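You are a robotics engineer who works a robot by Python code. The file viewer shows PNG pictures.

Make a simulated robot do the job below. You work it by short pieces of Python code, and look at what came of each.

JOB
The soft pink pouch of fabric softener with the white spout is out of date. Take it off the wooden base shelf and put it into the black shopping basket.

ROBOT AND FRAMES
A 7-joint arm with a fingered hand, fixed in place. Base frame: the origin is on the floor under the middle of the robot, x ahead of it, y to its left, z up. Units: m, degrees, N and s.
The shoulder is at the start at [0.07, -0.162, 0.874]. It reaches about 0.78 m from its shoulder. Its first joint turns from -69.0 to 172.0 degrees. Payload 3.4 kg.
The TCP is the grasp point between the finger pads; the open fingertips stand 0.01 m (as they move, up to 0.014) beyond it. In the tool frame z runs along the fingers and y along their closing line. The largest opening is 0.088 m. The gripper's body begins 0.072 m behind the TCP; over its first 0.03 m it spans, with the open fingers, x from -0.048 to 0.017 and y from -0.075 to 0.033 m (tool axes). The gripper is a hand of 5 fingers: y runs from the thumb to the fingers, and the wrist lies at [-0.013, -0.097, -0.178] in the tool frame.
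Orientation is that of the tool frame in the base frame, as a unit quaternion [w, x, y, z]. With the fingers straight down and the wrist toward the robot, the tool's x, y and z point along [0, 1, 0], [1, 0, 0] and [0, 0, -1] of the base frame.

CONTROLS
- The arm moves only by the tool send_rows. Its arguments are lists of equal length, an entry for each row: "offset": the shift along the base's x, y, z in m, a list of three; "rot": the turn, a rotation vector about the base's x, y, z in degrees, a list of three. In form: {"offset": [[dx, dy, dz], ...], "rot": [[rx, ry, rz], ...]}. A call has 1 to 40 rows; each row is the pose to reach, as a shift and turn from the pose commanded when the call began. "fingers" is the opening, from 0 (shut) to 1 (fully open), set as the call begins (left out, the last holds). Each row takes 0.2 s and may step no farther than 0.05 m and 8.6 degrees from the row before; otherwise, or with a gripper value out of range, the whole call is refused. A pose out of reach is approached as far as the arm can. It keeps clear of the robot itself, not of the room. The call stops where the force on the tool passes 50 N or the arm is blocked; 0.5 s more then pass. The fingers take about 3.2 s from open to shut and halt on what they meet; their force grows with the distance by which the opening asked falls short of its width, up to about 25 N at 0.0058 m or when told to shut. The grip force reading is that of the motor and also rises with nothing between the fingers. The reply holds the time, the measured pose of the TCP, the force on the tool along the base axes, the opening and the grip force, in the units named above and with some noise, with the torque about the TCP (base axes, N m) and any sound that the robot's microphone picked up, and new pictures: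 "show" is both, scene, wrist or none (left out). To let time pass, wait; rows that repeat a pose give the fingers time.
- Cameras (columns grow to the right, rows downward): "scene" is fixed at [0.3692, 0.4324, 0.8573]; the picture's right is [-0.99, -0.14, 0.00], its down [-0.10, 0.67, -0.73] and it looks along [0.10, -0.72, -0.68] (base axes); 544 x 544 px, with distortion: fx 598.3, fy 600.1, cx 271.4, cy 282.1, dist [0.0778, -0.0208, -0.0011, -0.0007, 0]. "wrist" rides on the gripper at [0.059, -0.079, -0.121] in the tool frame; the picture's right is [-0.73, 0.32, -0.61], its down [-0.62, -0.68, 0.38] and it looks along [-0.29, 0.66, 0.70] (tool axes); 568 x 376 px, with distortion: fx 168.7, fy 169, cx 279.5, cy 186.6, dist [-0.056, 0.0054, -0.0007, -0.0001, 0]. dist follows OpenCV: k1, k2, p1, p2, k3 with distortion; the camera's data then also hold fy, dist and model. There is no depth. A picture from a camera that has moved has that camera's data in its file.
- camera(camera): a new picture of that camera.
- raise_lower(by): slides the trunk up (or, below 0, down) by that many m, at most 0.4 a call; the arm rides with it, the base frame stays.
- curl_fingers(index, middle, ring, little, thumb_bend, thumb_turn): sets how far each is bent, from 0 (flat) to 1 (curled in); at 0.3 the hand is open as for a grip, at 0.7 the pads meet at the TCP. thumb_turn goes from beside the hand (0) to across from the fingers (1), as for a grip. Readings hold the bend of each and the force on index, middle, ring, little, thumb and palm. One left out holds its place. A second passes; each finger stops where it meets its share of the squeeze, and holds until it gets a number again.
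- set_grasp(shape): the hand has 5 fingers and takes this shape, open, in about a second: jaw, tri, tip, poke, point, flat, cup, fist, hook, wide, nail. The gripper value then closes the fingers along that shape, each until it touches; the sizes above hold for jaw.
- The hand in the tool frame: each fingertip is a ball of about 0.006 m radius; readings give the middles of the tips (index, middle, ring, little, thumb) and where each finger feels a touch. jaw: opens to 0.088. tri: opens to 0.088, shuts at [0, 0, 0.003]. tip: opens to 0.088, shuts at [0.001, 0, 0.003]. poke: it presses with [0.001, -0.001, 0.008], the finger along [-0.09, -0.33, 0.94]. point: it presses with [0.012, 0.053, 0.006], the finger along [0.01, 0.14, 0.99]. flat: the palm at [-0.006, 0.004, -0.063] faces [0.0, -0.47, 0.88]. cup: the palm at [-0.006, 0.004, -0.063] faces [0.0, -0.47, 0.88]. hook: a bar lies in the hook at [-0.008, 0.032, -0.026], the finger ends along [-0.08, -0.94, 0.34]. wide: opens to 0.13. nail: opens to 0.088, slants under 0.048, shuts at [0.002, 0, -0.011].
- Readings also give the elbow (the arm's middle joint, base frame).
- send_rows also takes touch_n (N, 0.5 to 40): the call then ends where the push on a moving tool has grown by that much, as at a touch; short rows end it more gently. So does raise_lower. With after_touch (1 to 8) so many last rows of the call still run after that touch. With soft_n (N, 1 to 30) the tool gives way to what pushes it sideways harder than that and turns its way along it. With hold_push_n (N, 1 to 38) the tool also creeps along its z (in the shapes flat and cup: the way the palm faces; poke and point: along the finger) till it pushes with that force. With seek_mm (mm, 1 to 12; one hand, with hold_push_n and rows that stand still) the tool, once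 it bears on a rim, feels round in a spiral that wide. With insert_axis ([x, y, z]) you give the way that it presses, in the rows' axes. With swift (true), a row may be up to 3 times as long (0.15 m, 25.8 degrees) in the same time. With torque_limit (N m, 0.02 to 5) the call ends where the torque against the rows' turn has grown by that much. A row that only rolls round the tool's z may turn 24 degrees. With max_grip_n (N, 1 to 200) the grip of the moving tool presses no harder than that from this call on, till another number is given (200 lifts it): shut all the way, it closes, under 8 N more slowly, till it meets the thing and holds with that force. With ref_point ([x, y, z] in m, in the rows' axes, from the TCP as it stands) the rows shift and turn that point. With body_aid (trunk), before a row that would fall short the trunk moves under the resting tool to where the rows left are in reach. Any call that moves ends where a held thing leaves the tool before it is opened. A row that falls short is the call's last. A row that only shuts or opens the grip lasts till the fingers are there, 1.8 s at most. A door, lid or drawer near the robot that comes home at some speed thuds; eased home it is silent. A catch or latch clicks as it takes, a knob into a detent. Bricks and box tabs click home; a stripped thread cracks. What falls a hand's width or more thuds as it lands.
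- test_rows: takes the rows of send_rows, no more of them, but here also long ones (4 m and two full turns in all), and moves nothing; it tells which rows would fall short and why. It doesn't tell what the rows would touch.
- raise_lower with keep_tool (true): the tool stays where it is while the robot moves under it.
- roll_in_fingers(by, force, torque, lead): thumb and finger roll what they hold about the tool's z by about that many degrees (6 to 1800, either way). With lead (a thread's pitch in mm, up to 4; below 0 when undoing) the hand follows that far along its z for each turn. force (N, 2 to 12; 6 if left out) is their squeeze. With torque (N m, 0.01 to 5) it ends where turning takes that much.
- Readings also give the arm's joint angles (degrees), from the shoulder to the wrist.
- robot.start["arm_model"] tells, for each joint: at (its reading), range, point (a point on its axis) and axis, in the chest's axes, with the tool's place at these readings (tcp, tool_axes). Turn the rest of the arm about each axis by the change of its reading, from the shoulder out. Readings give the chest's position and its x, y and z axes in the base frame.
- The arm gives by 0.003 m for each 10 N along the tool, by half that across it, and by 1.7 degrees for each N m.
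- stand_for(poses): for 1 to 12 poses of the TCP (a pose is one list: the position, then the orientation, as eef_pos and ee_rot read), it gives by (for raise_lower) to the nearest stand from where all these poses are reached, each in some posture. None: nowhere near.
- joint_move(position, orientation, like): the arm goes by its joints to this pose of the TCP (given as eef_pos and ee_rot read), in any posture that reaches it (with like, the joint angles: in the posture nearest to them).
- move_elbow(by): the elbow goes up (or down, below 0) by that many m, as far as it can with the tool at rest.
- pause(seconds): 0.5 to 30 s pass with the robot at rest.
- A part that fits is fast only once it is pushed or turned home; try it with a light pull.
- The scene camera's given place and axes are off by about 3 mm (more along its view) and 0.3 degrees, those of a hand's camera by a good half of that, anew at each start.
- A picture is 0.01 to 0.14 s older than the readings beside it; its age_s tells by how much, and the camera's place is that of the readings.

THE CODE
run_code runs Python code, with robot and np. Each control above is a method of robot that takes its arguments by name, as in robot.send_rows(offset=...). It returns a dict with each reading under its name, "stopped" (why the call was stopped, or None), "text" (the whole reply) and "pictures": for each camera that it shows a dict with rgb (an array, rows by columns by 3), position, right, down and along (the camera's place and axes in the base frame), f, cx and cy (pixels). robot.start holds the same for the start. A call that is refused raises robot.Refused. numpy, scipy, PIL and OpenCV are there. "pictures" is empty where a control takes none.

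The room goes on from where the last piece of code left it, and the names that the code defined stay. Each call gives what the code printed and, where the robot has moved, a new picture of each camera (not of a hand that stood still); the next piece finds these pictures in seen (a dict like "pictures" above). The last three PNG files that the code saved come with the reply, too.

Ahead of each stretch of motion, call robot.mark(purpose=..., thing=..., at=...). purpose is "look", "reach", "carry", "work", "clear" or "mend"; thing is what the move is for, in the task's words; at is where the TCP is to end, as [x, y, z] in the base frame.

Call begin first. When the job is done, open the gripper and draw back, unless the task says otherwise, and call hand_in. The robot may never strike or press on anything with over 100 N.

Request:
begin()

```text
The code runs in /workdir/runs/start0.
t: 0.0
eef_pos: [0.2086, -0.2598, 0.4905]
ee_rot: [-0.001, 0.707, 0.707, 0.0]
force: [0.7, -1.0, 0.6]
wrist_torque: [-0.02, 0.01, -0.05]
width: 0.088
grip_force: 0.1
shape: jaw
bend: [0.3, 0.3, 0.3, 0.3, 0.3, 0.97]
finger forces: [0.0, 0.0, 0.1, 0.1, 0.0, 0.0]
fingertips: [[0.0052, 0.0484, 0.002], [-0.0092, 0.0492, 0.0028], [-0.023, 0.0497, -0.0001], [-0.0361, 0.0482, -0.0166], [-0.0007, -0.0497, 0.0009]]
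joint angles: [-59.8, 32.5, 15.9, 143.6, 16.2, -48.9, 23.1]
elbow: [-0.1404, -0.3326, 0.7235]
trunk travel left (down, up): [-0.36, 0.58]
chest position: [-0.001, -0.0031, 0.8736]
chest axes: [[1.0, -0.0004, 0.001], [0.0004, 1.0, 0.0018], [-0.001, -0.0018, 1.0]]
at 0 s; pictures: scene, wrist
```

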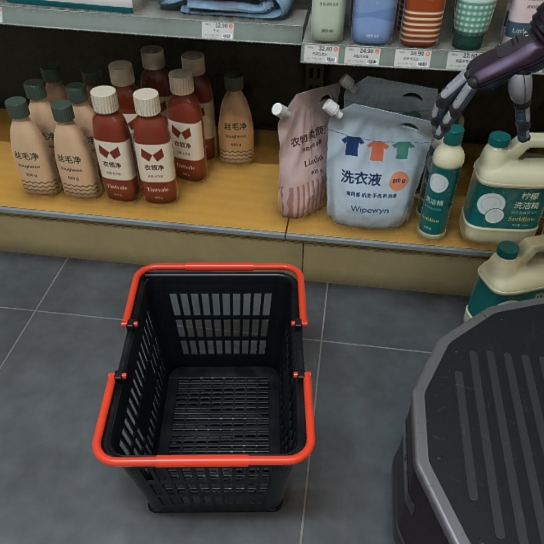

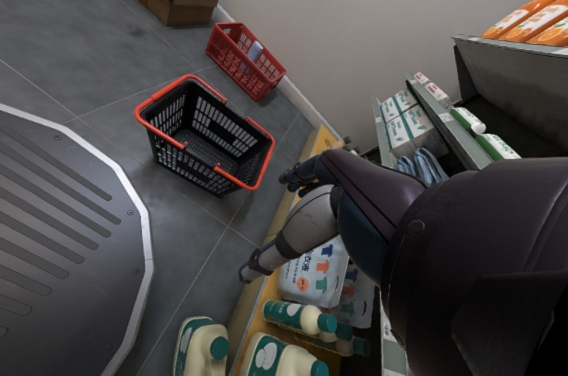

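```python
from PIL import Image
import cv2
s=robot.start
print(s.keys())
print(s['arm_model'])
for k,p in s['pictures'].items():
    print(k,{a:b for a,b in p.items() if a!='rgb'})
sc=s['pictures']['scene']; wr=s['pictures']['wrist']
Image.fromarray(sc['rgb']).resize((1632,1632),Image.LANCZOS).save('scene.png')
Image.fromarray(sc['rgb']).crop((240,20,480,260)).resize((1200,1200),Image.LANCZOS).save('scene_c.png')
Image.fromarray(wr['rgb']).resize((1704,1128),Image.LANCZOS).save('wrist.png')
```

```text
dict_keys(['stopped', 'text', 't', 'eef_pos', 'ee_rot', 'force', 'wrist_torque', 'width', 'grip_force', 'shape', 'bend', 'finger forces', 'fingertips', 'joint angles', 'elbow', 'trunk travel left (down, up)', 'chest position', 'chest axes', 'pictures', 'arm_model'])
{'at': [-59.81, 32.54, 15.9, 143.62, 16.22, -48.92, 23.08], 'range': [[-66.0, 170.0], [-23.0, 147.0], [-147.0, 147.0], [2.0, 144.0], [-164.0, 164.0], [-81.0, 81.0], [-172.0, 172.0]], 'point': [[0.0709, -0.0935, 0.0001], [0.0709, -0.1601, 0.0002], [0.0033, -0.21, -0.0389], [-0.137, -0.3331, -0.1518], [-0.056, -0.3228, -0.1855], [0.1124, -0.2703, -0.2049], [0.1455, -0.2704, -0.2489]], 'axis': [[0.0, -1.0, 0.0018], [-0.502, 0.0016, 0.8649], [-0.7291, -0.5386, -0.4222], [0.3098, -0.8099, 0.4981], [0.949, 0.2958, -0.1093], [0.3139, -0.9191, 0.238], [0.6009, -0.0018, -0.7993]], 'slides': [False, False, False, False, False, False, False], 'tcp': [0.2091, -0.2582, -0.3829], 'tool_axes': [[-0.0006, 1.0, -0.0027], [1.0, 0.0006, -0.0012], [-0.0012, -0.0027, -1.0]]}
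scene {'position': array([0.3692, 0.4324, 0.8573]), 'right': array([-0.9898, -0.1427,  0.    ]), 'down': array([-0.0971,  0.674 , -0.7323]), 'along': array([ 0.1045, -0.7248, -0.6809]), 'f': 598.3, 'cx': 271.4, 'cy': 282.1, 'fy': 600.1, 'dist': array([ 0.0778, -0.0208, -0.0011, -0.0007,  0.    ]), 'model': 'radial', 'age_s': 0.081}
wrist {'position': array([ 0.1286, -0.202 ,  0.6122]), 'right': array([ 0.322 , -0.7263,  0.6072]), 'down': array([-0.6815, -0.6231, -0.3838]), 'along': array([ 0.6571, -0.2902, -0.6956]), 'f': 168.7, 'cx': 279.5, 'cy': 186.6, 'fy': 169.0, 'dist': array([-0.056 ,  0.0054, -0.0007, -0.0001,  0.    ]), 'model': 'radial', 'age_s': 0.045}
at 0 s; pictures: scene.png, scene_c.png, wrist.png
```

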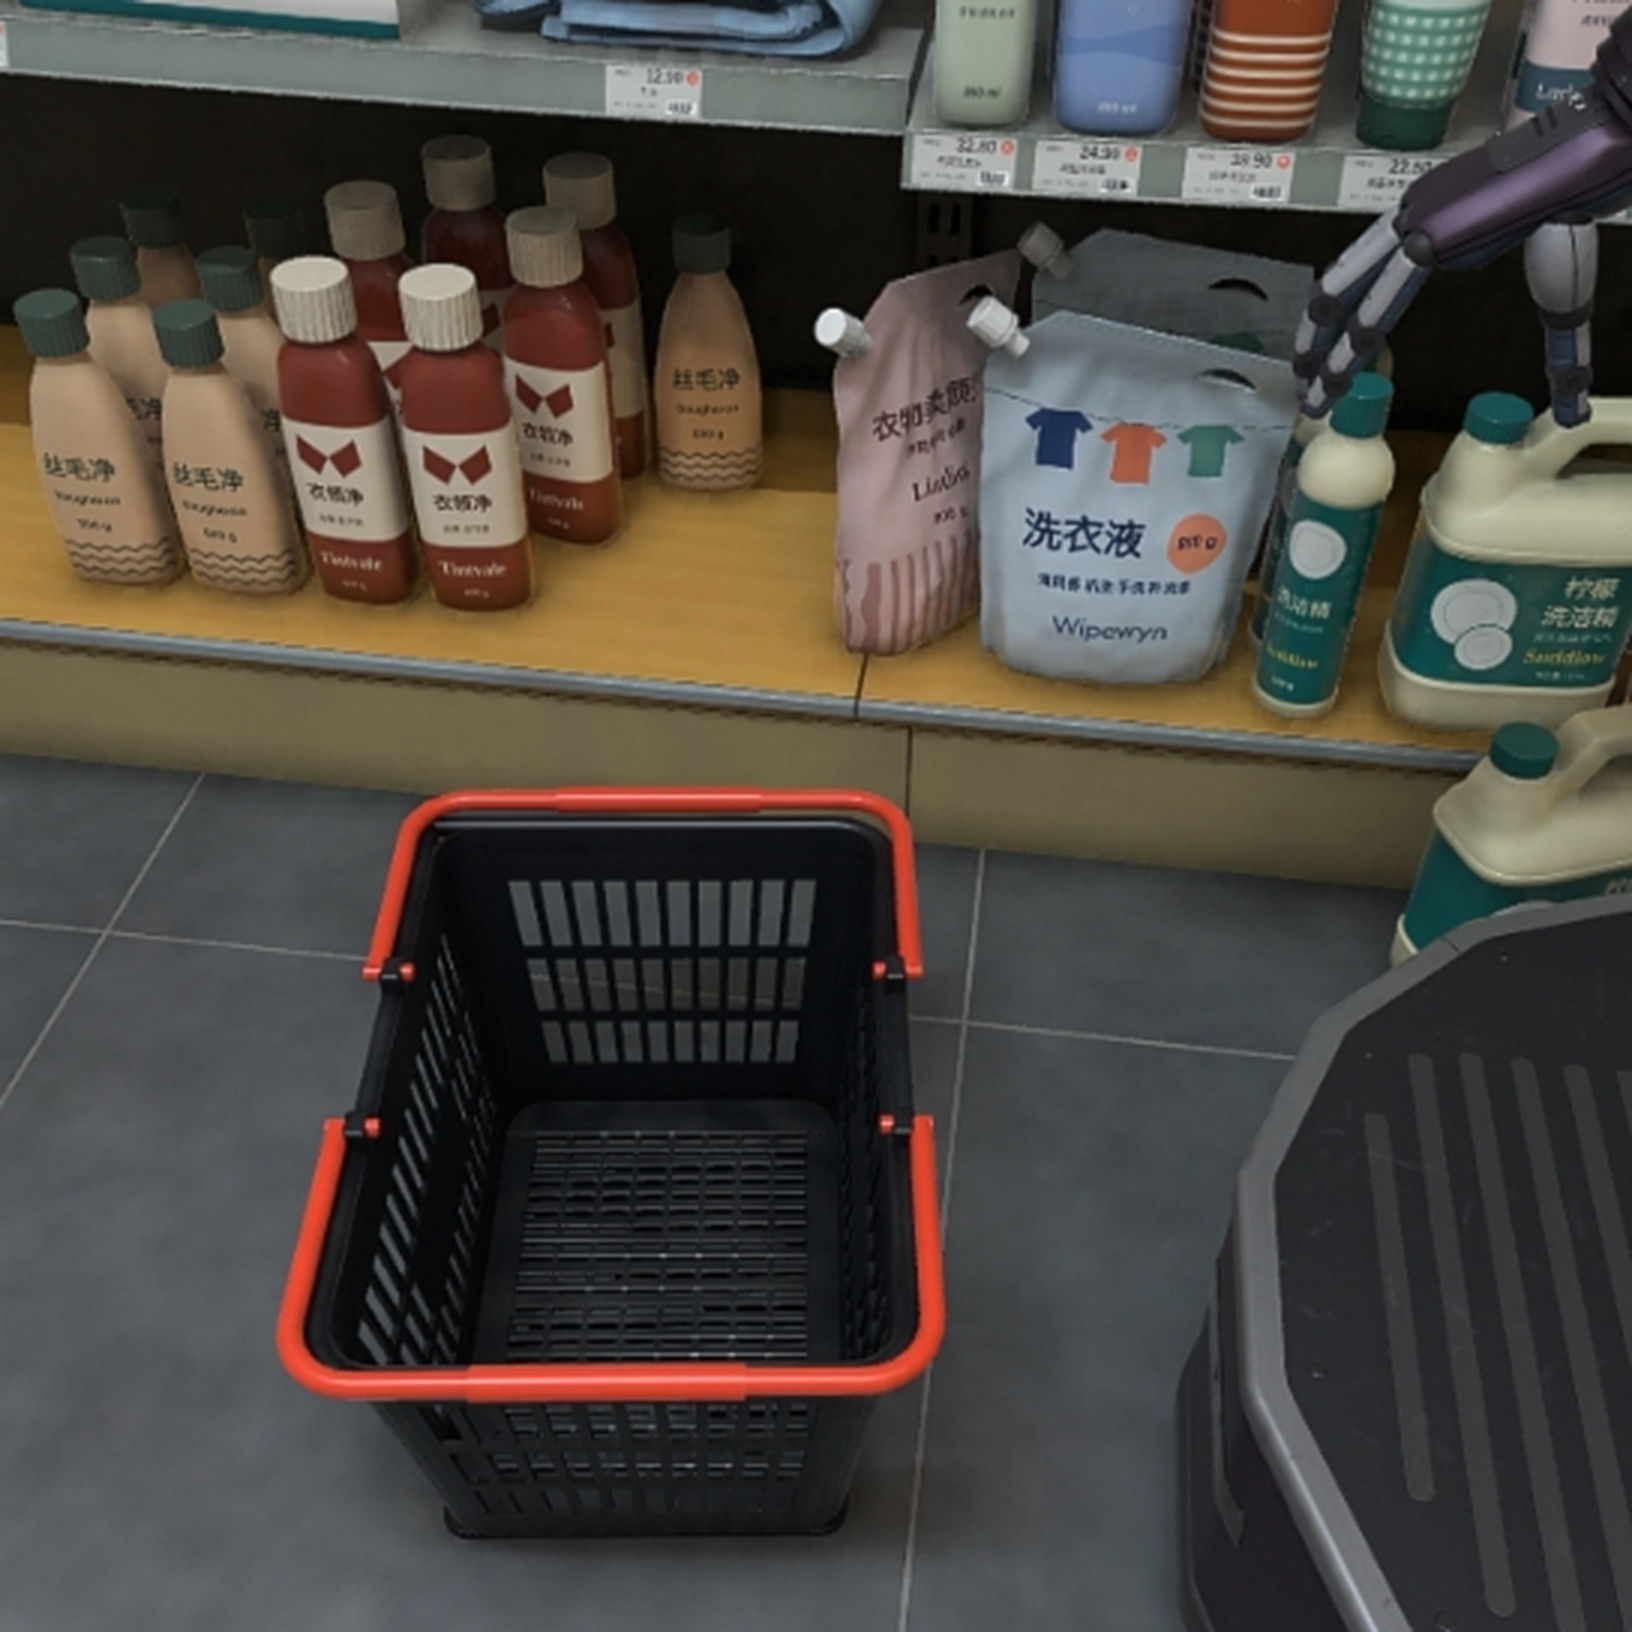

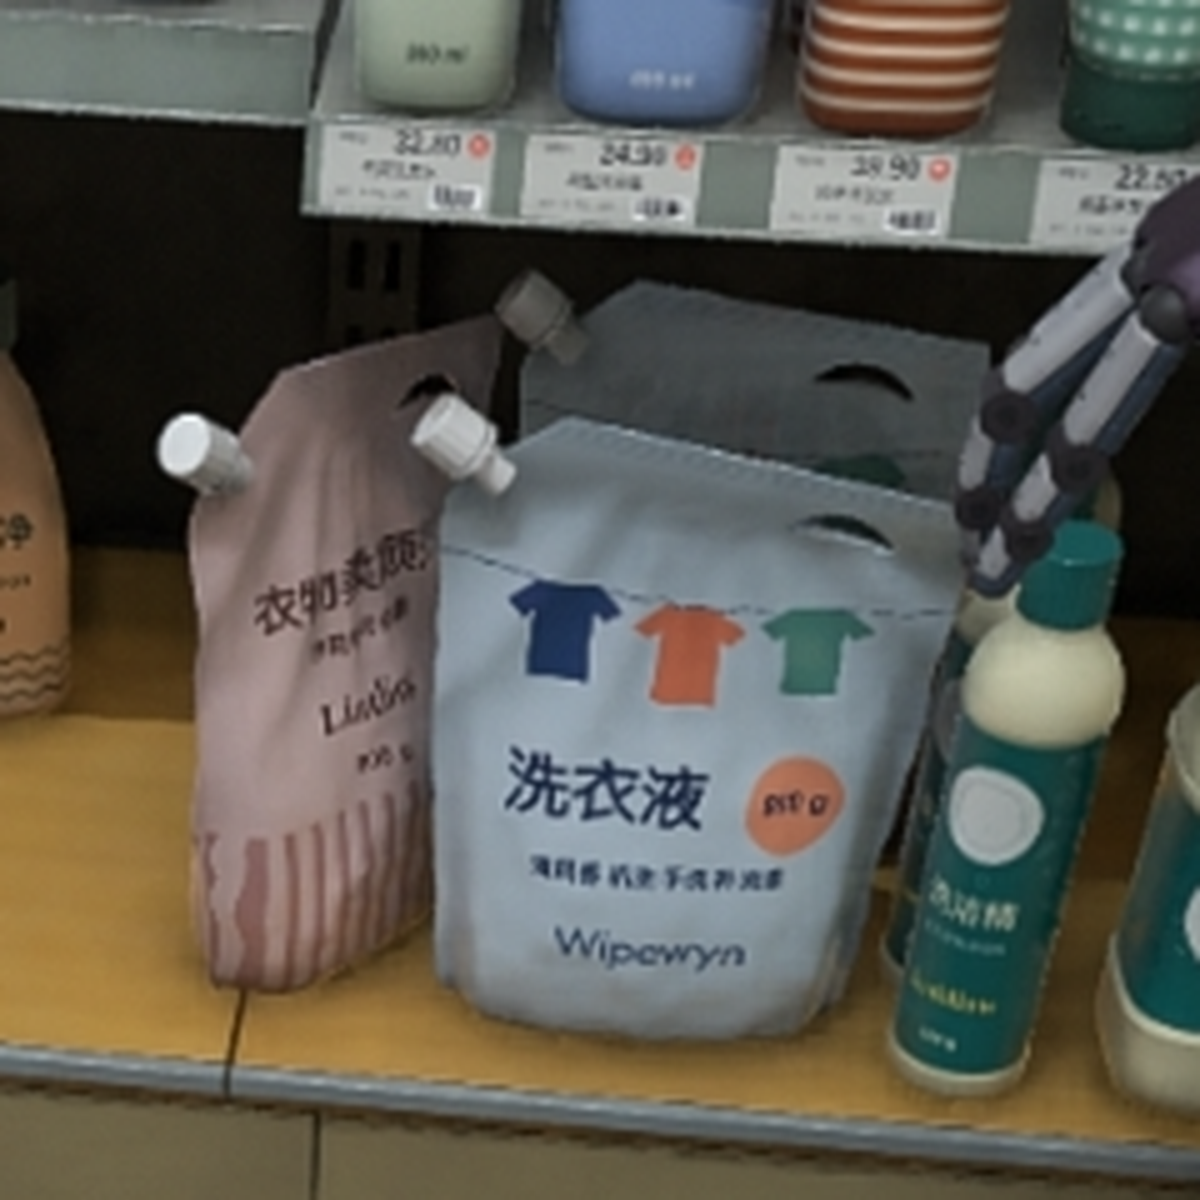

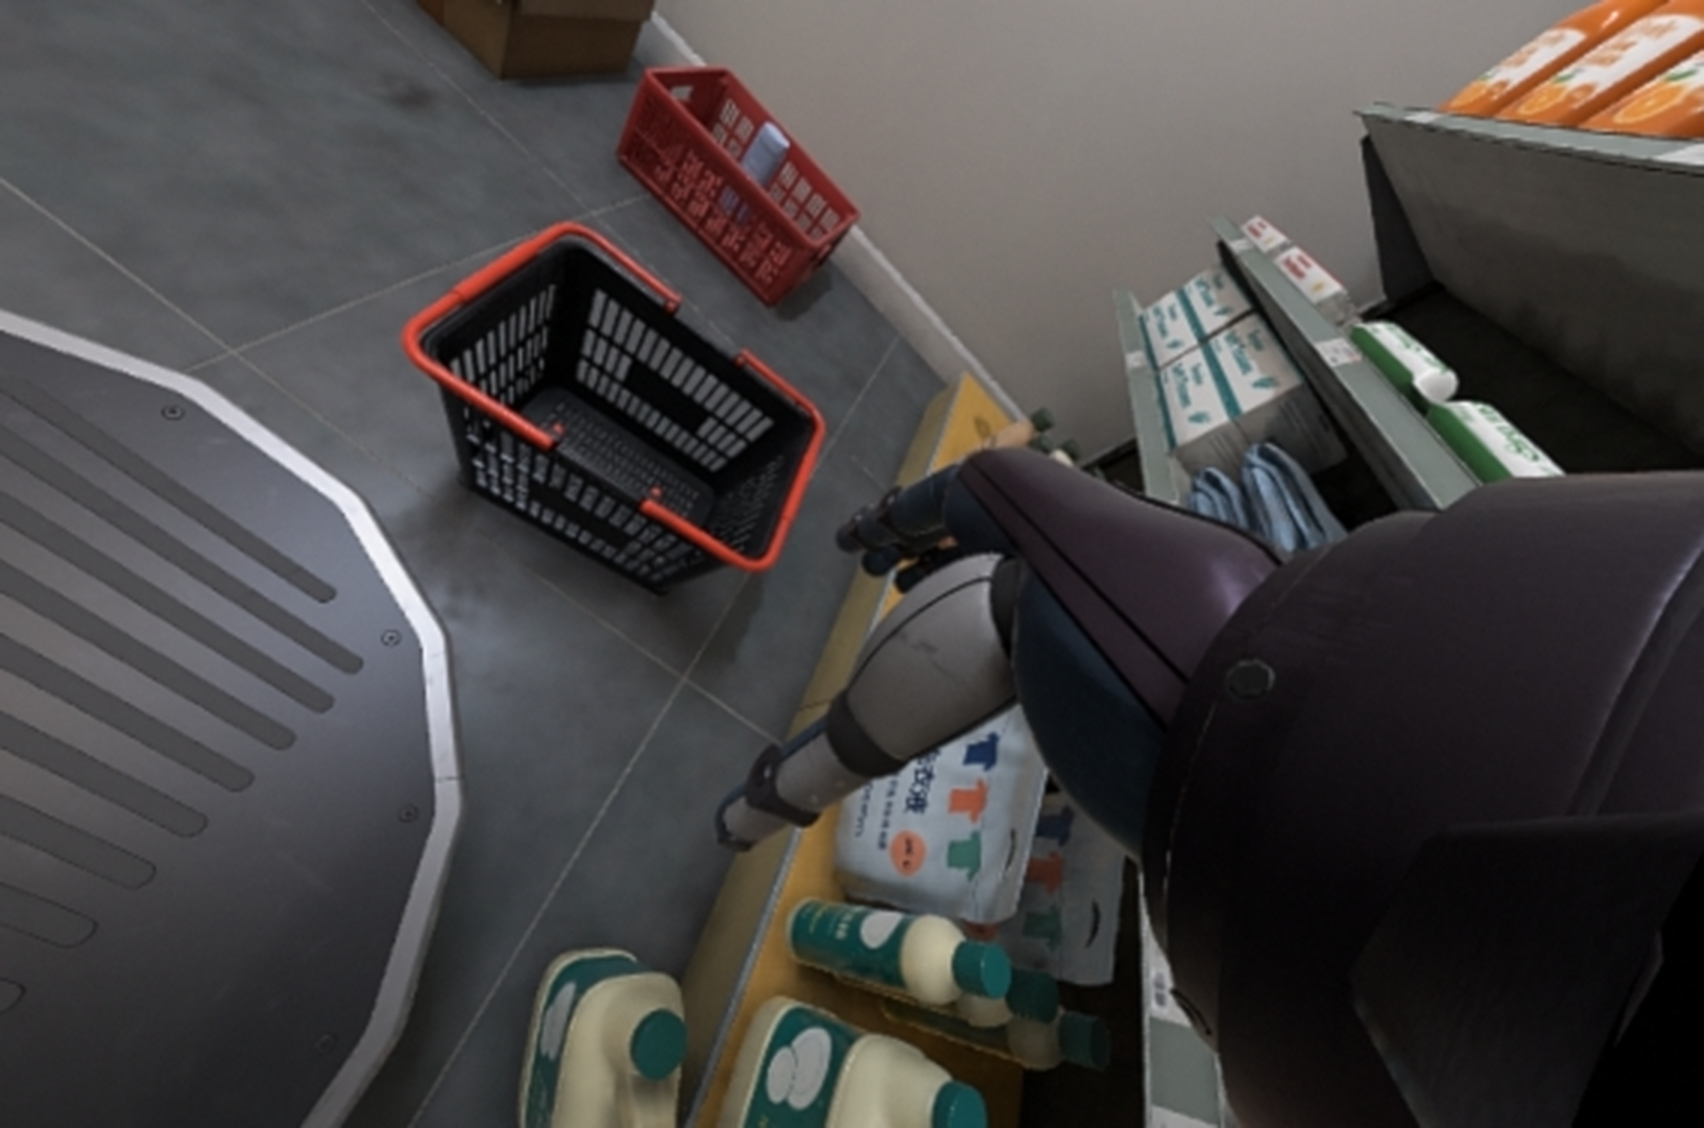

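```python
from scipy.spatial.transform import Rotation as Rot
np.set_printoptions(precision=4,suppress=True)
def Kof(p): return np.array([[p['f'],0,p['cx']],[0,p['fy'],p['cy']],[0,0,1.]])
def Rc(p): return np.array([p['right'],p['down'],p['along']])
def ray(p,uv):
    crit=(cv2.TERM_CRITERIA_COUNT|cv2.TERM_CRITERIA_EPS,200,1e-10)
    xd=(uv[0]-p['cx'])/p['f']; yd=(uv[1]-p['cy'])/p['fy']
    k1,k2,p1,p2,k3=p['dist']; x,y=xd,yd
    for i in range(200):
        r2=x*x+y*y; rad=1+k1*r2+k2*r2*r2+k3*r2**3
        x=(xd-(2*p1*x*y+p2*(r2+2*x*x)))/rad; y=(yd-(p1*(r2+2*y*y)+2*p2*x*y))/rad
    d=Rc(p).T@np.array([x,y,1]); return np.array(p['position']),d/np.linalg.norm(d)
def proj(p,X):
    X=np.atleast_2d(X).astype(float); c=(X-p['position'])@Rc(p).T
    x=c[:,0]/c[:,2]; y=c[:,1]/c[:,2]; k1,k2,p1,p2,k3=p['dist']; r2=x*x+y*y; rad=1+k1*r2+k2*r2*r2
    xd=x*rad+2*p1*x*y+p2*(r2+2*x*x); yd=y*rad+p1*(r2+2*y*y)+2*p2*x*y
    return np.c_[xd*p['f']+p['cx'],yd*p['fy']+p['cy']]
def onpl(p,uv,ax,val):
    o,d=ray(p,uv); return o+d*(val-o[ax])/d[ax]
def tri(*obs):
    A=np.zeros((3,3));b=np.zeros(3);rs=[]
    for p,uv in obs:
        o,d=ray(p,uv); M=np.eye(3)-np.outer(d,d);A+=M;b+=M@o;rs.append((o,M))
    X=np.linalg.solve(A,b); return X,[round(float(np.linalg.norm(M@(X-o))),4) for o,M in rs]
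def u3(x,y): return ((x+.5)/3-.5,(y+.5)/3-.5)
def uc(x,y): return (240+(x+.5)/5-.5,20+(y+.5)/5-.5)
print('tile x',tri((sc,u3(965,1021)),(wr,u3(685,678))))
print('tile/plinth',tri((sc,u3(983,850)),(wr,u3(783,742))), onpl(sc,u3(983,850),2,0),onpl(sc,u3(203,773),2,0))
print('bottle cap',tri((sc,u3(1366,385)),(wr,u3(993,970))))
print('orange dot',tri((sc,u3(1196,543)),(wr,u3(907,853))))
print('orange shirt',tri((sc,u3(1133,452)),(wr,u3(967,803))))
print('blue shirt',tri((sc,u3(1059,438)),(wr,u3(980,750))))
print('handle hole',tri((sc,u3(1232,376)),(wr,u3(1013,850))))
print('handle hole back',tri((sc,u3(1238,286)),(wr,u3(1097,925))))
print('jug cap',tri((sc,u3(1501,408)),(wr,u3(966,1107))))
print('floor jug cap',tri((sc,u3(1525,741)),(wr,u3(660,1044))))
print('hinge1',tri((sc,u3(920,971)),(wr,u3(645,508))))
print('hinge2',tri((sc,u3(930,1124)),(wr,u3(552,445))))
print('hinge3',tri((sc,u3(368,972)),(wr,u3(748,353))))
print('hinge4',tri((sc,u3(328,1127)),(wr,u3(681,297))))
print('seam',tri((sc,u3(858,712)),(wr,u3(828,702))))
```

```text
tile x (array([ 0.3828, -0.3371, -0.0046]), [0.0011, 0.0011])
tile/plinth (array([ 0.3842, -0.4971, -0.0026]), [0.0, 0.0]) [ 0.3841 -0.4942  0.    ] [ 0.9524 -0.4947  0.    ]
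bottle cap (array([ 0.1899, -0.5485,  0.3392]), [0.0008, 0.0008])
orange dot (array([ 0.2686, -0.5541,  0.2226]), [0.0009, 0.0009])
orange shirt (array([ 0.3153, -0.5581,  0.2811]), [0.0007, 0.0007])
blue shirt (array([ 0.3613, -0.5489,  0.2935]), [0.0003, 0.0003])
handle hole (array([ 0.2673, -0.5433,  0.3453]), [0.0018, 0.0018])
handle hole back (array([ 0.2592, -0.6771,  0.3362]), [0.0018, 0.0018])
jug cap (array([ 0.1147, -0.5474,  0.3319]), [0.0009, 0.0009])
floor jug cap (array([ 0.0832, -0.4043,  0.2048]), [0.0031, 0.0031])
hinge1 (array([ 0.4039, -0.1767,  0.2078]), [0.0011, 0.0011])
hinge2 (array([ 0.3922, -0.0849,  0.208 ]), [0.0017, 0.0017])
hinge3 (array([ 0.6745, -0.1389,  0.2092]), [0.0014, 0.0014])
hinge4 (array([ 0.6603, -0.0426,  0.212 ]), [0.0018, 0.0018])
seam (array([ 0.4607, -0.5197,  0.068 ]), [0.0258, 0.0258])
at 0 s; pictures: none, as the robot has not moved
```

```python
print('plinth seam',onpl(sc,u3(910,732),1,-0.495),onpl(sc,u3(908,800),1,-0.495))
for z in (0.10,0.11,0.12,0.13,0.14):
    print(z,'seam front',onpl(sc,u3(858,700),2,z),'seam back',onpl(sc,u3(866,655),2,z),'bottle base',onpl(sc,u3(1292,716),2,z), 'wr edge',onpl(wr,u3(790,860),2,z),onpl(wr,u3(700,1100),2,z))
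    print('   pink base',onpl(sc,uc(215,985),2,z),onpl(sc,uc(300,988),2,z),onpl(sc,uc(430,915),2,z),'blue base',onpl(sc,uc(440,985),2,z),onpl(sc,uc(640,1035),2,z))
ims=[robot.camera(camera='scene')['pictures']['scene']['rgb'].astype(float) for i in range(6)]
avs=np.mean(ims,0)
ims=[robot.camera(camera='wrist')['pictures']['wrist']['rgb'].astype(float) for i in range(6)]
avw=np.mean(ims,0)
def gam(a,g=0.6): return (255*(np.clip(a,0,255)/255.)**g).astype(np.uint8)
Image.fromarray(gam(avs)).crop((250,40,410,240)).resize((1280,1600),Image.BICUBIC).save('scene_c.png')
Image.fromarray(gam(avw)).crop((230,176,430,376)).resize((1400,1400),Image.BICUBIC).save('wrist_c.png')
Image.fromarray(gam(avw)).crop((300,0,568,200)).resize((1608,1200),Image.BICUBIC).save('wrist_d.png')
```

```text
plinth seam [ 0.4391 -0.495   0.099 ] [ 0.4383 -0.495   0.039 ]
0.1 seam front [ 0.4775 -0.5228  0.1   ] seam back [ 0.4783 -0.5736  0.1   ] bottle base [ 0.1883 -0.5462  0.1   ] wr edge [ 0.2396 -0.5097  0.1   ] [ 0.0438 -0.509   0.1   ]
   pink base [ 0.4909 -0.5767  0.1   ] [ 0.4553 -0.5797  0.1   ] [ 0.4053 -0.6395  0.1   ] blue base [ 0.3972 -0.5901  0.1   ] [ 0.3133 -0.5675  0.1   ]
0.11 seam front [ 0.4761 -0.5102  0.11  ] seam back [ 0.4769 -0.5603  0.11  ] bottle base [ 0.1907 -0.5333  0.11  ] wr edge [ 0.2374 -0.5037  0.11  ] [ 0.0455 -0.503   0.11  ]
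   pink base [ 0.4893 -0.5634  0.11  ] [ 0.4541 -0.5664  0.11  ] [ 0.4048 -0.6254  0.11  ] blue base [ 0.3969 -0.5766  0.11  ] [ 0.314  -0.5543  0.11  ]
0.12 seam front [ 0.4747 -0.4976  0.12  ] seam back [ 0.4755 -0.547   0.12  ] bottle base [ 0.193  -0.5204  0.12  ] wr edge [ 0.2352 -0.4977  0.12  ] [ 0.0471 -0.497   0.12  ]
   pink base [ 0.4877 -0.5501  0.12  ] [ 0.453 -0.553  0.12 ] [ 0.4043 -0.6112  0.12  ] blue base [ 0.3965 -0.5631  0.12  ] [ 0.3147 -0.541   0.12  ]
0.13 seam front [ 0.4733 -0.4849  0.13  ] seam back [ 0.474  -0.5338  0.13  ] bottle base [ 0.1954 -0.5075  0.13  ] wr edge [ 0.2331 -0.4917  0.13  ] [ 0.0488 -0.4911  0.13  ]
   pink base [ 0.486  -0.5367  0.13  ] [ 0.4518 -0.5396  0.13  ] [ 0.4039 -0.5971  0.13  ] blue base [ 0.3961 -0.5496  0.13  ] [ 0.3155 -0.5278  0.13  ]
0.14 seam front [ 0.4718 -0.4723  0.14  ] seam back [ 0.4726 -0.5205  0.14  ] bottle base [ 0.1978 -0.4945  0.14  ] wr edge [ 0.2309 -0.4857  0.14  ] [ 0.0504 -0.4851  0.14  ]
   pink base [ 0.4844 -0.5234  0.14  ] [ 0.4507 -0.5263  0.14  ] [ 0.4034 -0.5829  0.14  ] blue base [ 0.3957 -0.5361  0.14  ] [ 0.3162 -0.5146  0.14  ]
at 0 s; pictures: scene_c.png, wrist_c.png, wrist_d.png
```

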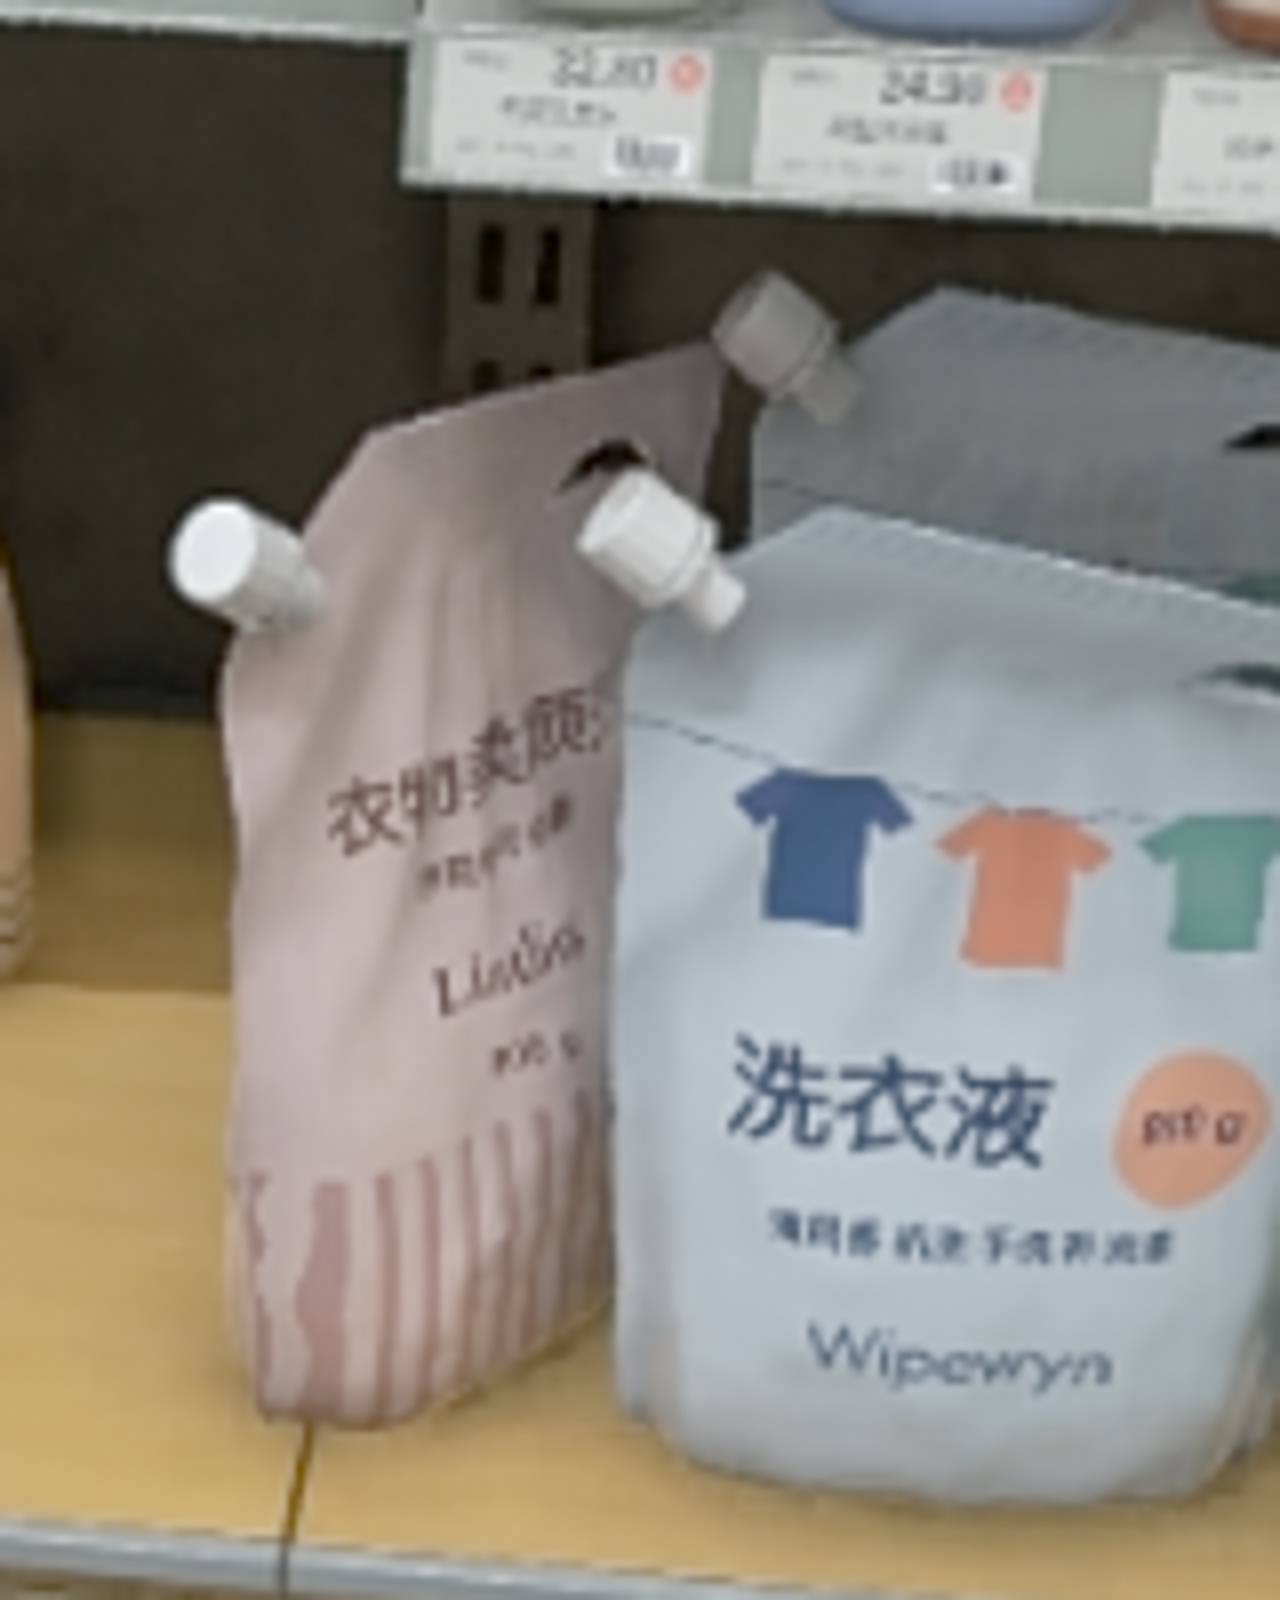

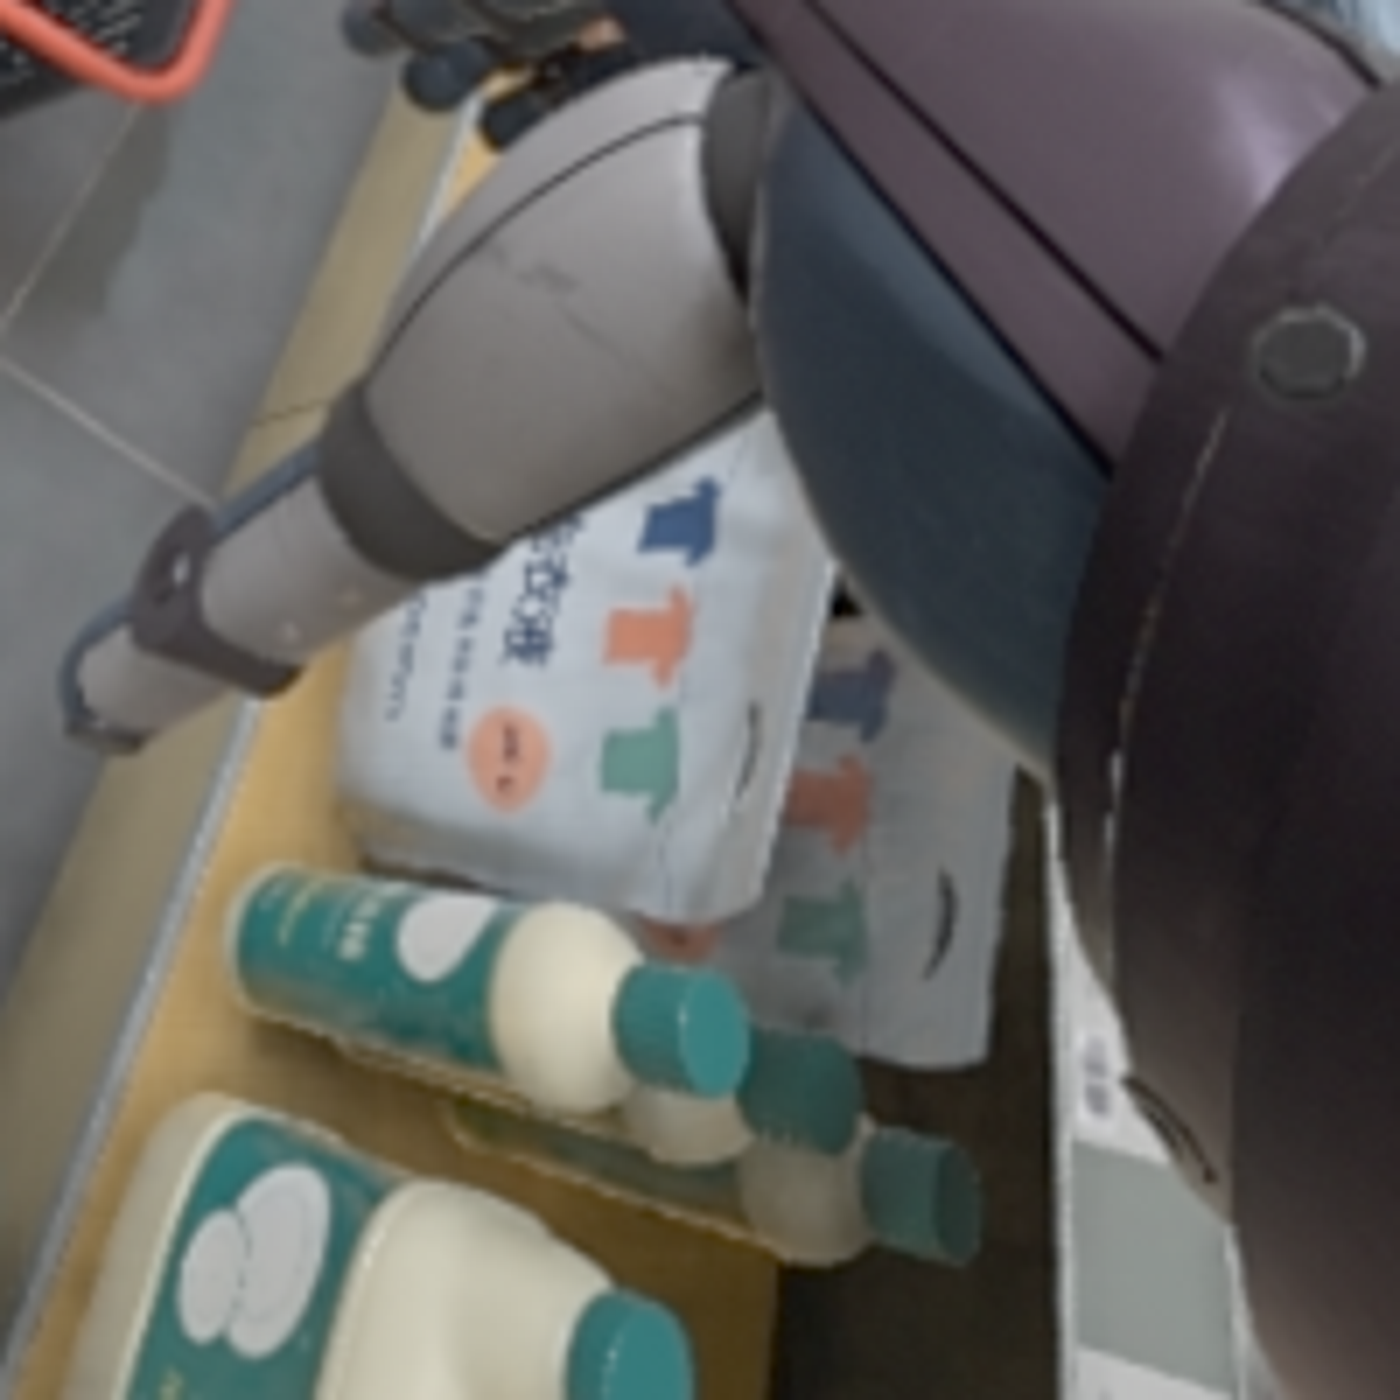

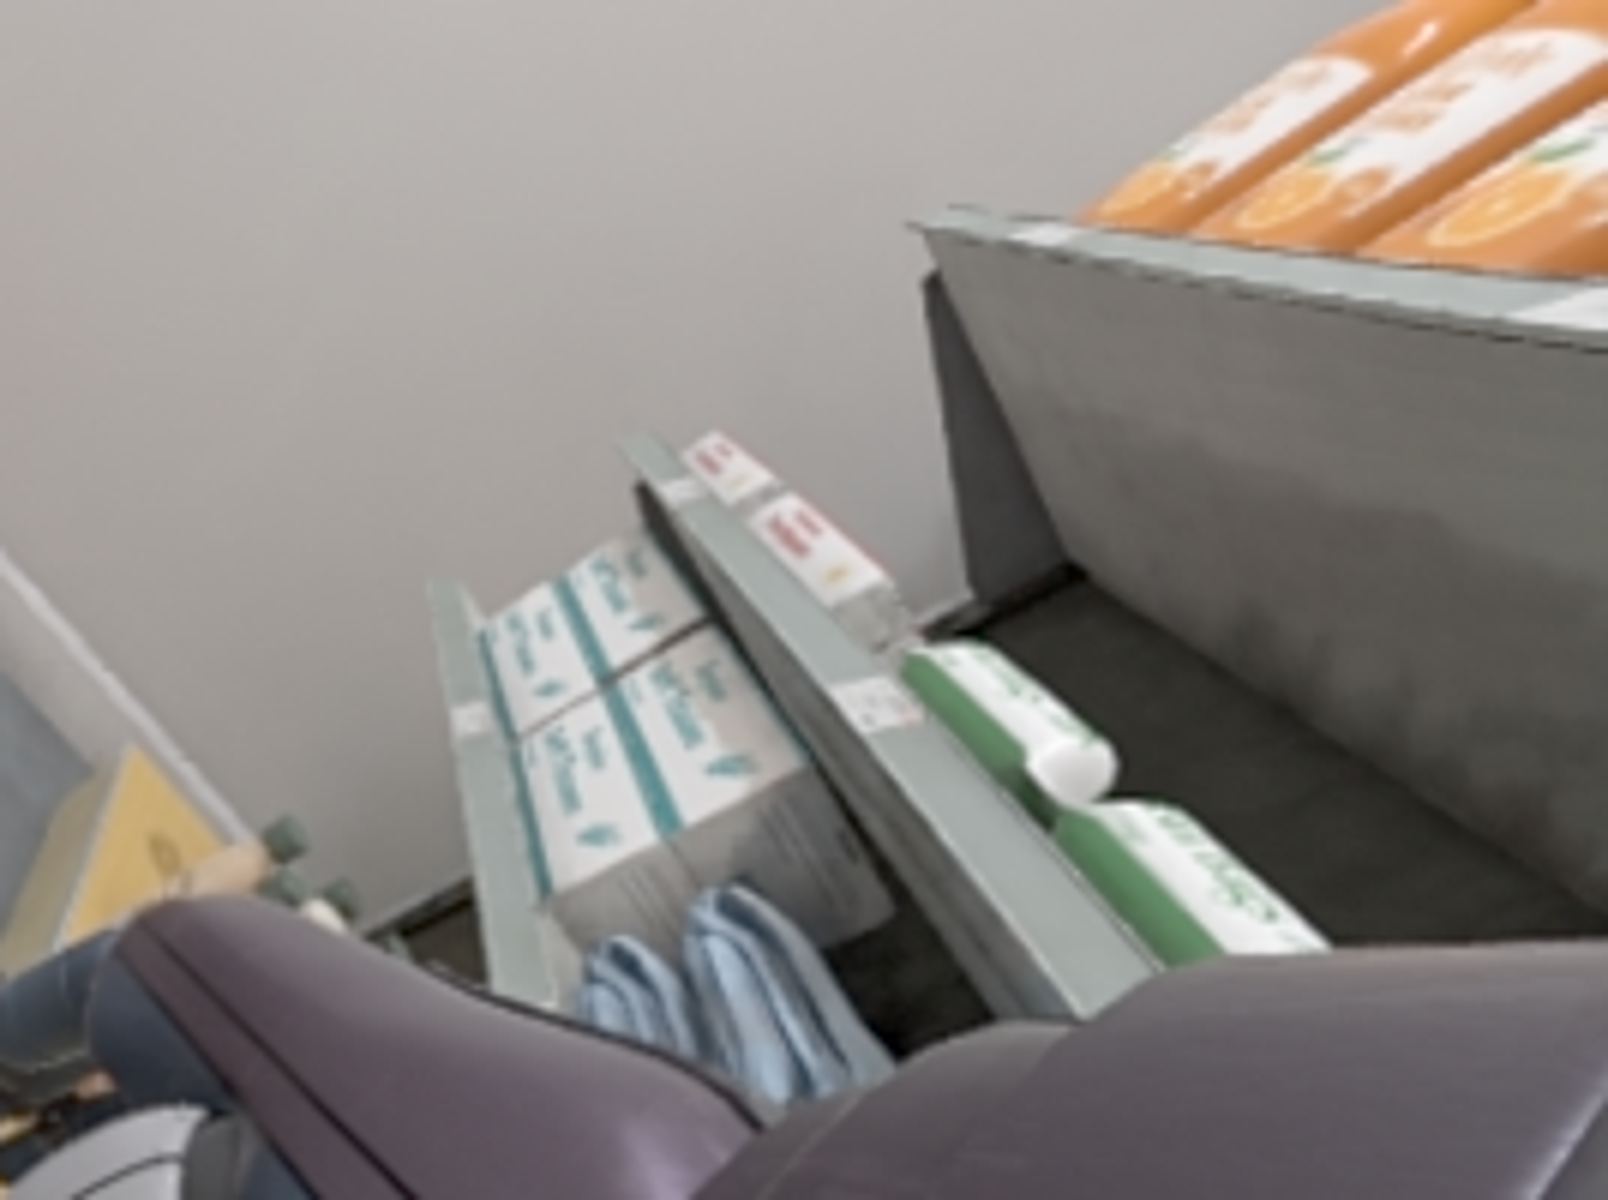

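```python
def lineX(*obs):
    A=[];b=[]
    for p,uv in obs:
        o,d=ray(p,uv); n=np.array([d[2],-d[1]]); n/=np.linalg.norm(n); A.append(n); b.append(n@o[1:])
    return np.linalg.lstsq(np.array(A),np.array(b),rcond=None)[0]
def us(x,y): return (250+(x+.5)/8-.5,40+(y+.5)/8-.5)
def uw(x,y): return (230+(x+.5)/7-.5,176+(y+.5)/7-.5)
def ud(x,y): return (300+(x+.5)/6-.5,(y+.5)/6-.5)
print('right shelf lower edge',lineX((sc,us(700,197)),(wr,uw(1062,1200))))
print('left shelf lower edge',lineX((sc,u3(500,108)),(wr,ud(482,950))))
print('left shelf upper edge',lineX((sc,u3(500,56)),(wr,ud(540,950))))
print('base edge',lineX((sc,u3(1100,726)),(wr,uw(135,1050))), lineX((sc,u3(1100,740)),(wr,uw(110,1050))))
yz=lineX((sc,us(700,197)),(wr,uw(1062,1200)))
print('right shelf corner',onpl(sc,us(402,183),1,yz[0]))
for z in (0.33,0.34,0.35,0.36,0.37,0.38):
    print(z,'top near',onpl(sc,us(368,435),2,z),'top far',onpl(sc,us(725,338),2,z),'cap',onpl(sc,us(212,550),2,z),'shoulder',onpl(sc,us(222,680),2,z-0.04),'blue top',onpl(sc,us(830,508),2,z),onpl(sc,us(608,503),2,z))
print('blue corner',tri((sc,uc(958,505)),(wr,uw(760,905))), 'back',tri((sc,uc(990,345)),(wr,uw(985,1063))))
```

```text
right shelf lower edge [-0.5597  0.4351]
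left shelf lower edge [-0.4926  0.4912]
left shelf upper edge [-0.537   0.5008]
base edge [-0.5043  0.1108] [-0.4975  0.1047]
right shelf corner [ 0.4638 -0.5597  0.4344]
0.33 top near [ 0.4797 -0.6614  0.33  ] top far [ 0.3978 -0.7253  0.33  ] cap [ 0.509  -0.5987  0.33  ] shoulder [ 0.5083 -0.6124  0.29  ] blue top [ 0.3678 -0.639   0.33  ] [ 0.4197 -0.6346  0.33  ]
0.34 top near [ 0.4776 -0.6407  0.34  ] top far [ 0.3972 -0.7034  0.34  ] cap [ 0.5063 -0.5791  0.34  ] shoulder [ 0.5058 -0.594   0.3   ] blue top [ 0.3678 -0.6187  0.34  ] [ 0.4187 -0.6144  0.34  ]
0.35 top near [ 0.4755 -0.6199  0.35  ] top far [ 0.3967 -0.6814  0.35  ] cap [ 0.5037 -0.5595  0.35  ] shoulder [ 0.5034 -0.5756  0.31  ] blue top [ 0.3679 -0.5984  0.35  ] [ 0.4178 -0.5941  0.35  ]
0.36 top near [ 0.4734 -0.5992  0.36  ] top far [ 0.3962 -0.6595  0.36  ] cap [ 0.501 -0.54   0.36 ] shoulder [ 0.5009 -0.5571  0.32  ] blue top [ 0.3679 -0.5781  0.36  ] [ 0.4168 -0.5739  0.36  ]
0.37 top near [ 0.4713 -0.5784  0.37  ] top far [ 0.3956 -0.6375  0.37  ] cap [ 0.4984 -0.5204  0.37  ] shoulder [ 0.4985 -0.5387  0.33  ] blue top [ 0.3679 -0.5578  0.37  ] [ 0.4158 -0.5537  0.37  ]
0.38 top near [ 0.4692 -0.5577  0.38  ] top far [ 0.3951 -0.6155  0.38  ] cap [ 0.4957 -0.5009  0.38  ] shoulder [ 0.496  -0.5203  0.34  ] blue top [ 0.3679 -0.5374  0.38  ] [ 0.4149 -0.5334  0.38  ]
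blue corner (array([ 0.2295, -0.5643,  0.3415]), [0.0015, 0.0015]) back (array([ 0.2167, -0.6675,  0.3552]), [0.0016, 0.0016])
at 0 s; pictures: none, as the robot has not moved
```

```python
from scipy.optimize import least_squares
am=s['arm_model']
def fk(q,chest):
    P=np.array(am['point'],float);A=np.array(am['axis'],float);t=np.array(am['tcp'],float);T=np.array(am['tool_axes'],float).T
    for i in range(7):
        R=Rot.from_rotvec(A[i]/np.linalg.norm(A[i])*np.radians(q[i]-am['at'][i])).as_matrix()
        P[i+1:]=(P[i+1:]-P[i])@R.T+P[i];A[i+1:]=A[i+1:]@R.T;t=R@(t-P[i])+P[i];T=R@T
    return t+chest,T,P+chest
lo,hi=np.array(am['range']).T
def ik(p,R,chest,q0):
    def f(q):
        t,T,_=fk(q,chest); return np.r_[(t-p)*100,Rot.from_matrix(T@R.T).as_rotvec()*30,(q-q0)*0.002]
    r=least_squares(f,np.clip(q0,lo+.1,hi-.1),bounds=(lo,hi)); return r.x,np.linalg.norm(r.fun[:6])
def Rg(head,th):
    # head: direction (deg from +x) of tool y; th: lean of the fingers from straight down within the pouch's plane
    y=np.array([np.cos(np.radians(head)),np.sin(np.radians(head)),0]); sd=np.array([y[1],-y[0],0])
    z=np.sin(np.radians(th))*sd+np.cos(np.radians(th))*np.array([0,0,-1.]); return np.c_[np.cross(y,z),y,z]
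def q2R(q): return Rot.from_quat([q[1],q[2],q[3],q[0]]).as_matrix()
def R2q(R): q=Rot.from_matrix(R).as_quat(); return [q[3],q[0],q[1],q[2]]
ch0=np.array(s['chest position']); q0=np.array(s['joint angles'])
for dz in (-0.2,-0.25,-0.3):
    q=q0.copy();print(dz)
    for name,p,R,d in [('out',[0.50,-0.40,0.50],Rg(-42,55),0),('pre',[0.53,-0.50,0.40],Rg(-42,55),dz),('grasp',[0.468,-0.588,0.33],Rg(-42,55),dz),('pull',[0.55,-0.45,0.36],Rg(-42,55),dz),('over',[0.53,-0.2,0.50],Rg(-8,55),dz),('place',[0.533,-0.11,0.225],Rg(-8,55),dz),('place2',[0.51,-0.11,0.225],Rg(30,55),dz)]:
        q,e=ik(np.array(p),R,ch0+[0,0,d],q); t,T,P=fk(q,ch0+[0,0,d]); print(' ',name,q.round(0),round(e,3),'elbow',P[3],'wrist',P[5])
print(robot.stand_for(poses=[[0.468,-0.588,0.33]+R2q(Rg(-42,55)),[0.533,-0.11,0.225]+R2q(Rg(20,55))])['text'])
for n,uv in dict(a=(435,822),b=(872,822),c=(905,1365),d=(310,1365)).items(): print(n,onpl(sc,u3(*uv),2,0.205))
for n,uv in dict(a=(510,1102),b=(835,1102),c=(845,1535),d=(450,1535)).items(): print(n,onpl(sc,u3(*uv),2,0.003))
print('base corner',tri((sc,u3(1240,1175)),(wr,u3(345,487))),tri((sc,u3(1320,1020)),(wr,u3(442,625))),tri((sc,u3(1445,935)),(wr,u3(458,777))))
```

```text
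-0.2
  out [ 33.   3.  10.  59. -65. -81.  16.] 0.004 elbow [ 0.2629 -0.1859  0.6319] wrist [ 0.5206 -0.2322  0.6123]
  pre [ 46.  14.  14.  54. -59. -78.   3.] 0.0 elbow [ 0.3044 -0.2444  0.4876] wrist [ 0.5507 -0.3322  0.5123]
  grasp [ 37.  23.  20.  49. -54. -64.   7.] 0.0 elbow [ 0.2612 -0.291   0.4657] wrist [ 0.4887 -0.4202  0.4423]
  pull [ 49.   9.  11.  42. -64. -77.  15.] 0.001 elbow [ 0.3168 -0.2188  0.4943] wrist [ 0.5706 -0.2822  0.4723]
  over [ 31. -23.   0. 102. -69. -81. -33.] 1.295 elbow [ 0.2424 -0.043   0.4456] wrist [ 0.4526 -0.0549  0.6026]
  place [ 28. -20.  -8.  43. -80. -71.  30.] 0.003 elbow [ 0.2299 -0.053   0.4319] wrist [0.4563 0.0406 0.3373]
  place2 [  6.   1. -28.  85. -50. -51.  -1.] 0.002 elbow [ 0.1252 -0.1582  0.3686] wrist [ 0.3568 -0.0385  0.3373]
-0.25
  out [ 33.   3.  10.  59. -65. -81.  16.] 0.004 elbow [ 0.2629 -0.1859  0.6319] wrist [ 0.5206 -0.2322  0.6123]
  pre [ 49.  13.  16.  61. -61. -81.  -6.] 0.0 elbow [ 0.3134 -0.24    0.4476] wrist [ 0.5507 -0.3322  0.5123]
  grasp [ 38.  21.  24.  59. -53. -69.  -4.] 0.0 elbow [ 0.2652 -0.2849  0.4157] wrist [ 0.4887 -0.4202  0.4423]
  pull [ 49.   8.  14.  53. -65. -81.   4.] 0.0 elbow [ 0.319  -0.2119  0.4455] wrist [ 0.5706 -0.2822  0.4723]
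  over [ 36. -23.   1. 104. -69. -81. -38.] 3.333 elbow [ 0.2607 -0.0435  0.4104] wrist [ 0.4539 -0.0629  0.5872]
  place [ 24. -22.  -7.  60. -79. -73.  17.] 0.002 elbow [ 0.21   -0.0424  0.3747] wrist [0.4563 0.0406 0.3373]
  place2 [  5.   0. -26.  96. -45. -56. -13.] 0.001 elbow [ 0.1207 -0.1517  0.318 ] wrist [ 0.3568 -0.0385  0.3373]
-0.3
  out [ 33.   3.  10.  59. -65. -81.  16.] 0.004 elbow [ 0.2629 -0.1859  0.6319] wrist [ 0.5206 -0.2322  0.6123]
  pre [ 54.  10.  22.  64. -66. -81. -14.] 0.001 elbow [ 0.3299 -0.2268  0.4169] wrist [ 0.5507 -0.3322  0.5123]
  grasp [ 42.  18.  30.  66. -58. -70. -15.] 0.0 elbow [ 0.2831 -0.2708  0.3758] wrist [ 0.4887 -0.4202  0.4423]
  pull [ 53.   4.  21.  59. -71. -81.  -5.] 0.001 elbow [ 0.3307 -0.1962  0.409 ] wrist [ 0.5707 -0.2822  0.4723]
  over [ 42. -23.   3. 104. -69. -81. -43.] 5.215 elbow [ 0.282  -0.0442  0.3811] wrist [ 0.4582 -0.07    0.5741]
  place [ 23. -23.  -9.  71. -76. -78.   6.] 0.001 elbow [ 0.2062 -0.0386  0.3245] wrist [0.4563 0.0406 0.3373]
  place2 [  6.  -1. -25. 106. -40. -64. -22.] 0.001 elbow [ 0.128  -0.1482  0.2694] wrist [ 0.3568 -0.0385  0.3373]
by: -0.2
a [ 0.6753 -0.2524  0.205 ]
b [ 0.4417 -0.2862  0.205 ]
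c [0.3893 0.0374 0.205 ]
d [0.6276 0.0705 0.205 ]
a [ 0.6508 -0.2273  0.003 ]
b [ 0.4562 -0.255   0.003 ]
c [0.415  0.0114 0.003 ]
d [0.6071 0.038  0.003 ]
base corner (array([ 0.2562, -0.0429,  0.2472]), [0.0039, 0.0039]) (array([ 0.2201, -0.1377,  0.2454]), [0.0014, 0.0014]) (array([ 0.1579, -0.2018,  0.244 ]), [0.0021, 0.0021])
at 0 s; pictures: scene, wrist
```

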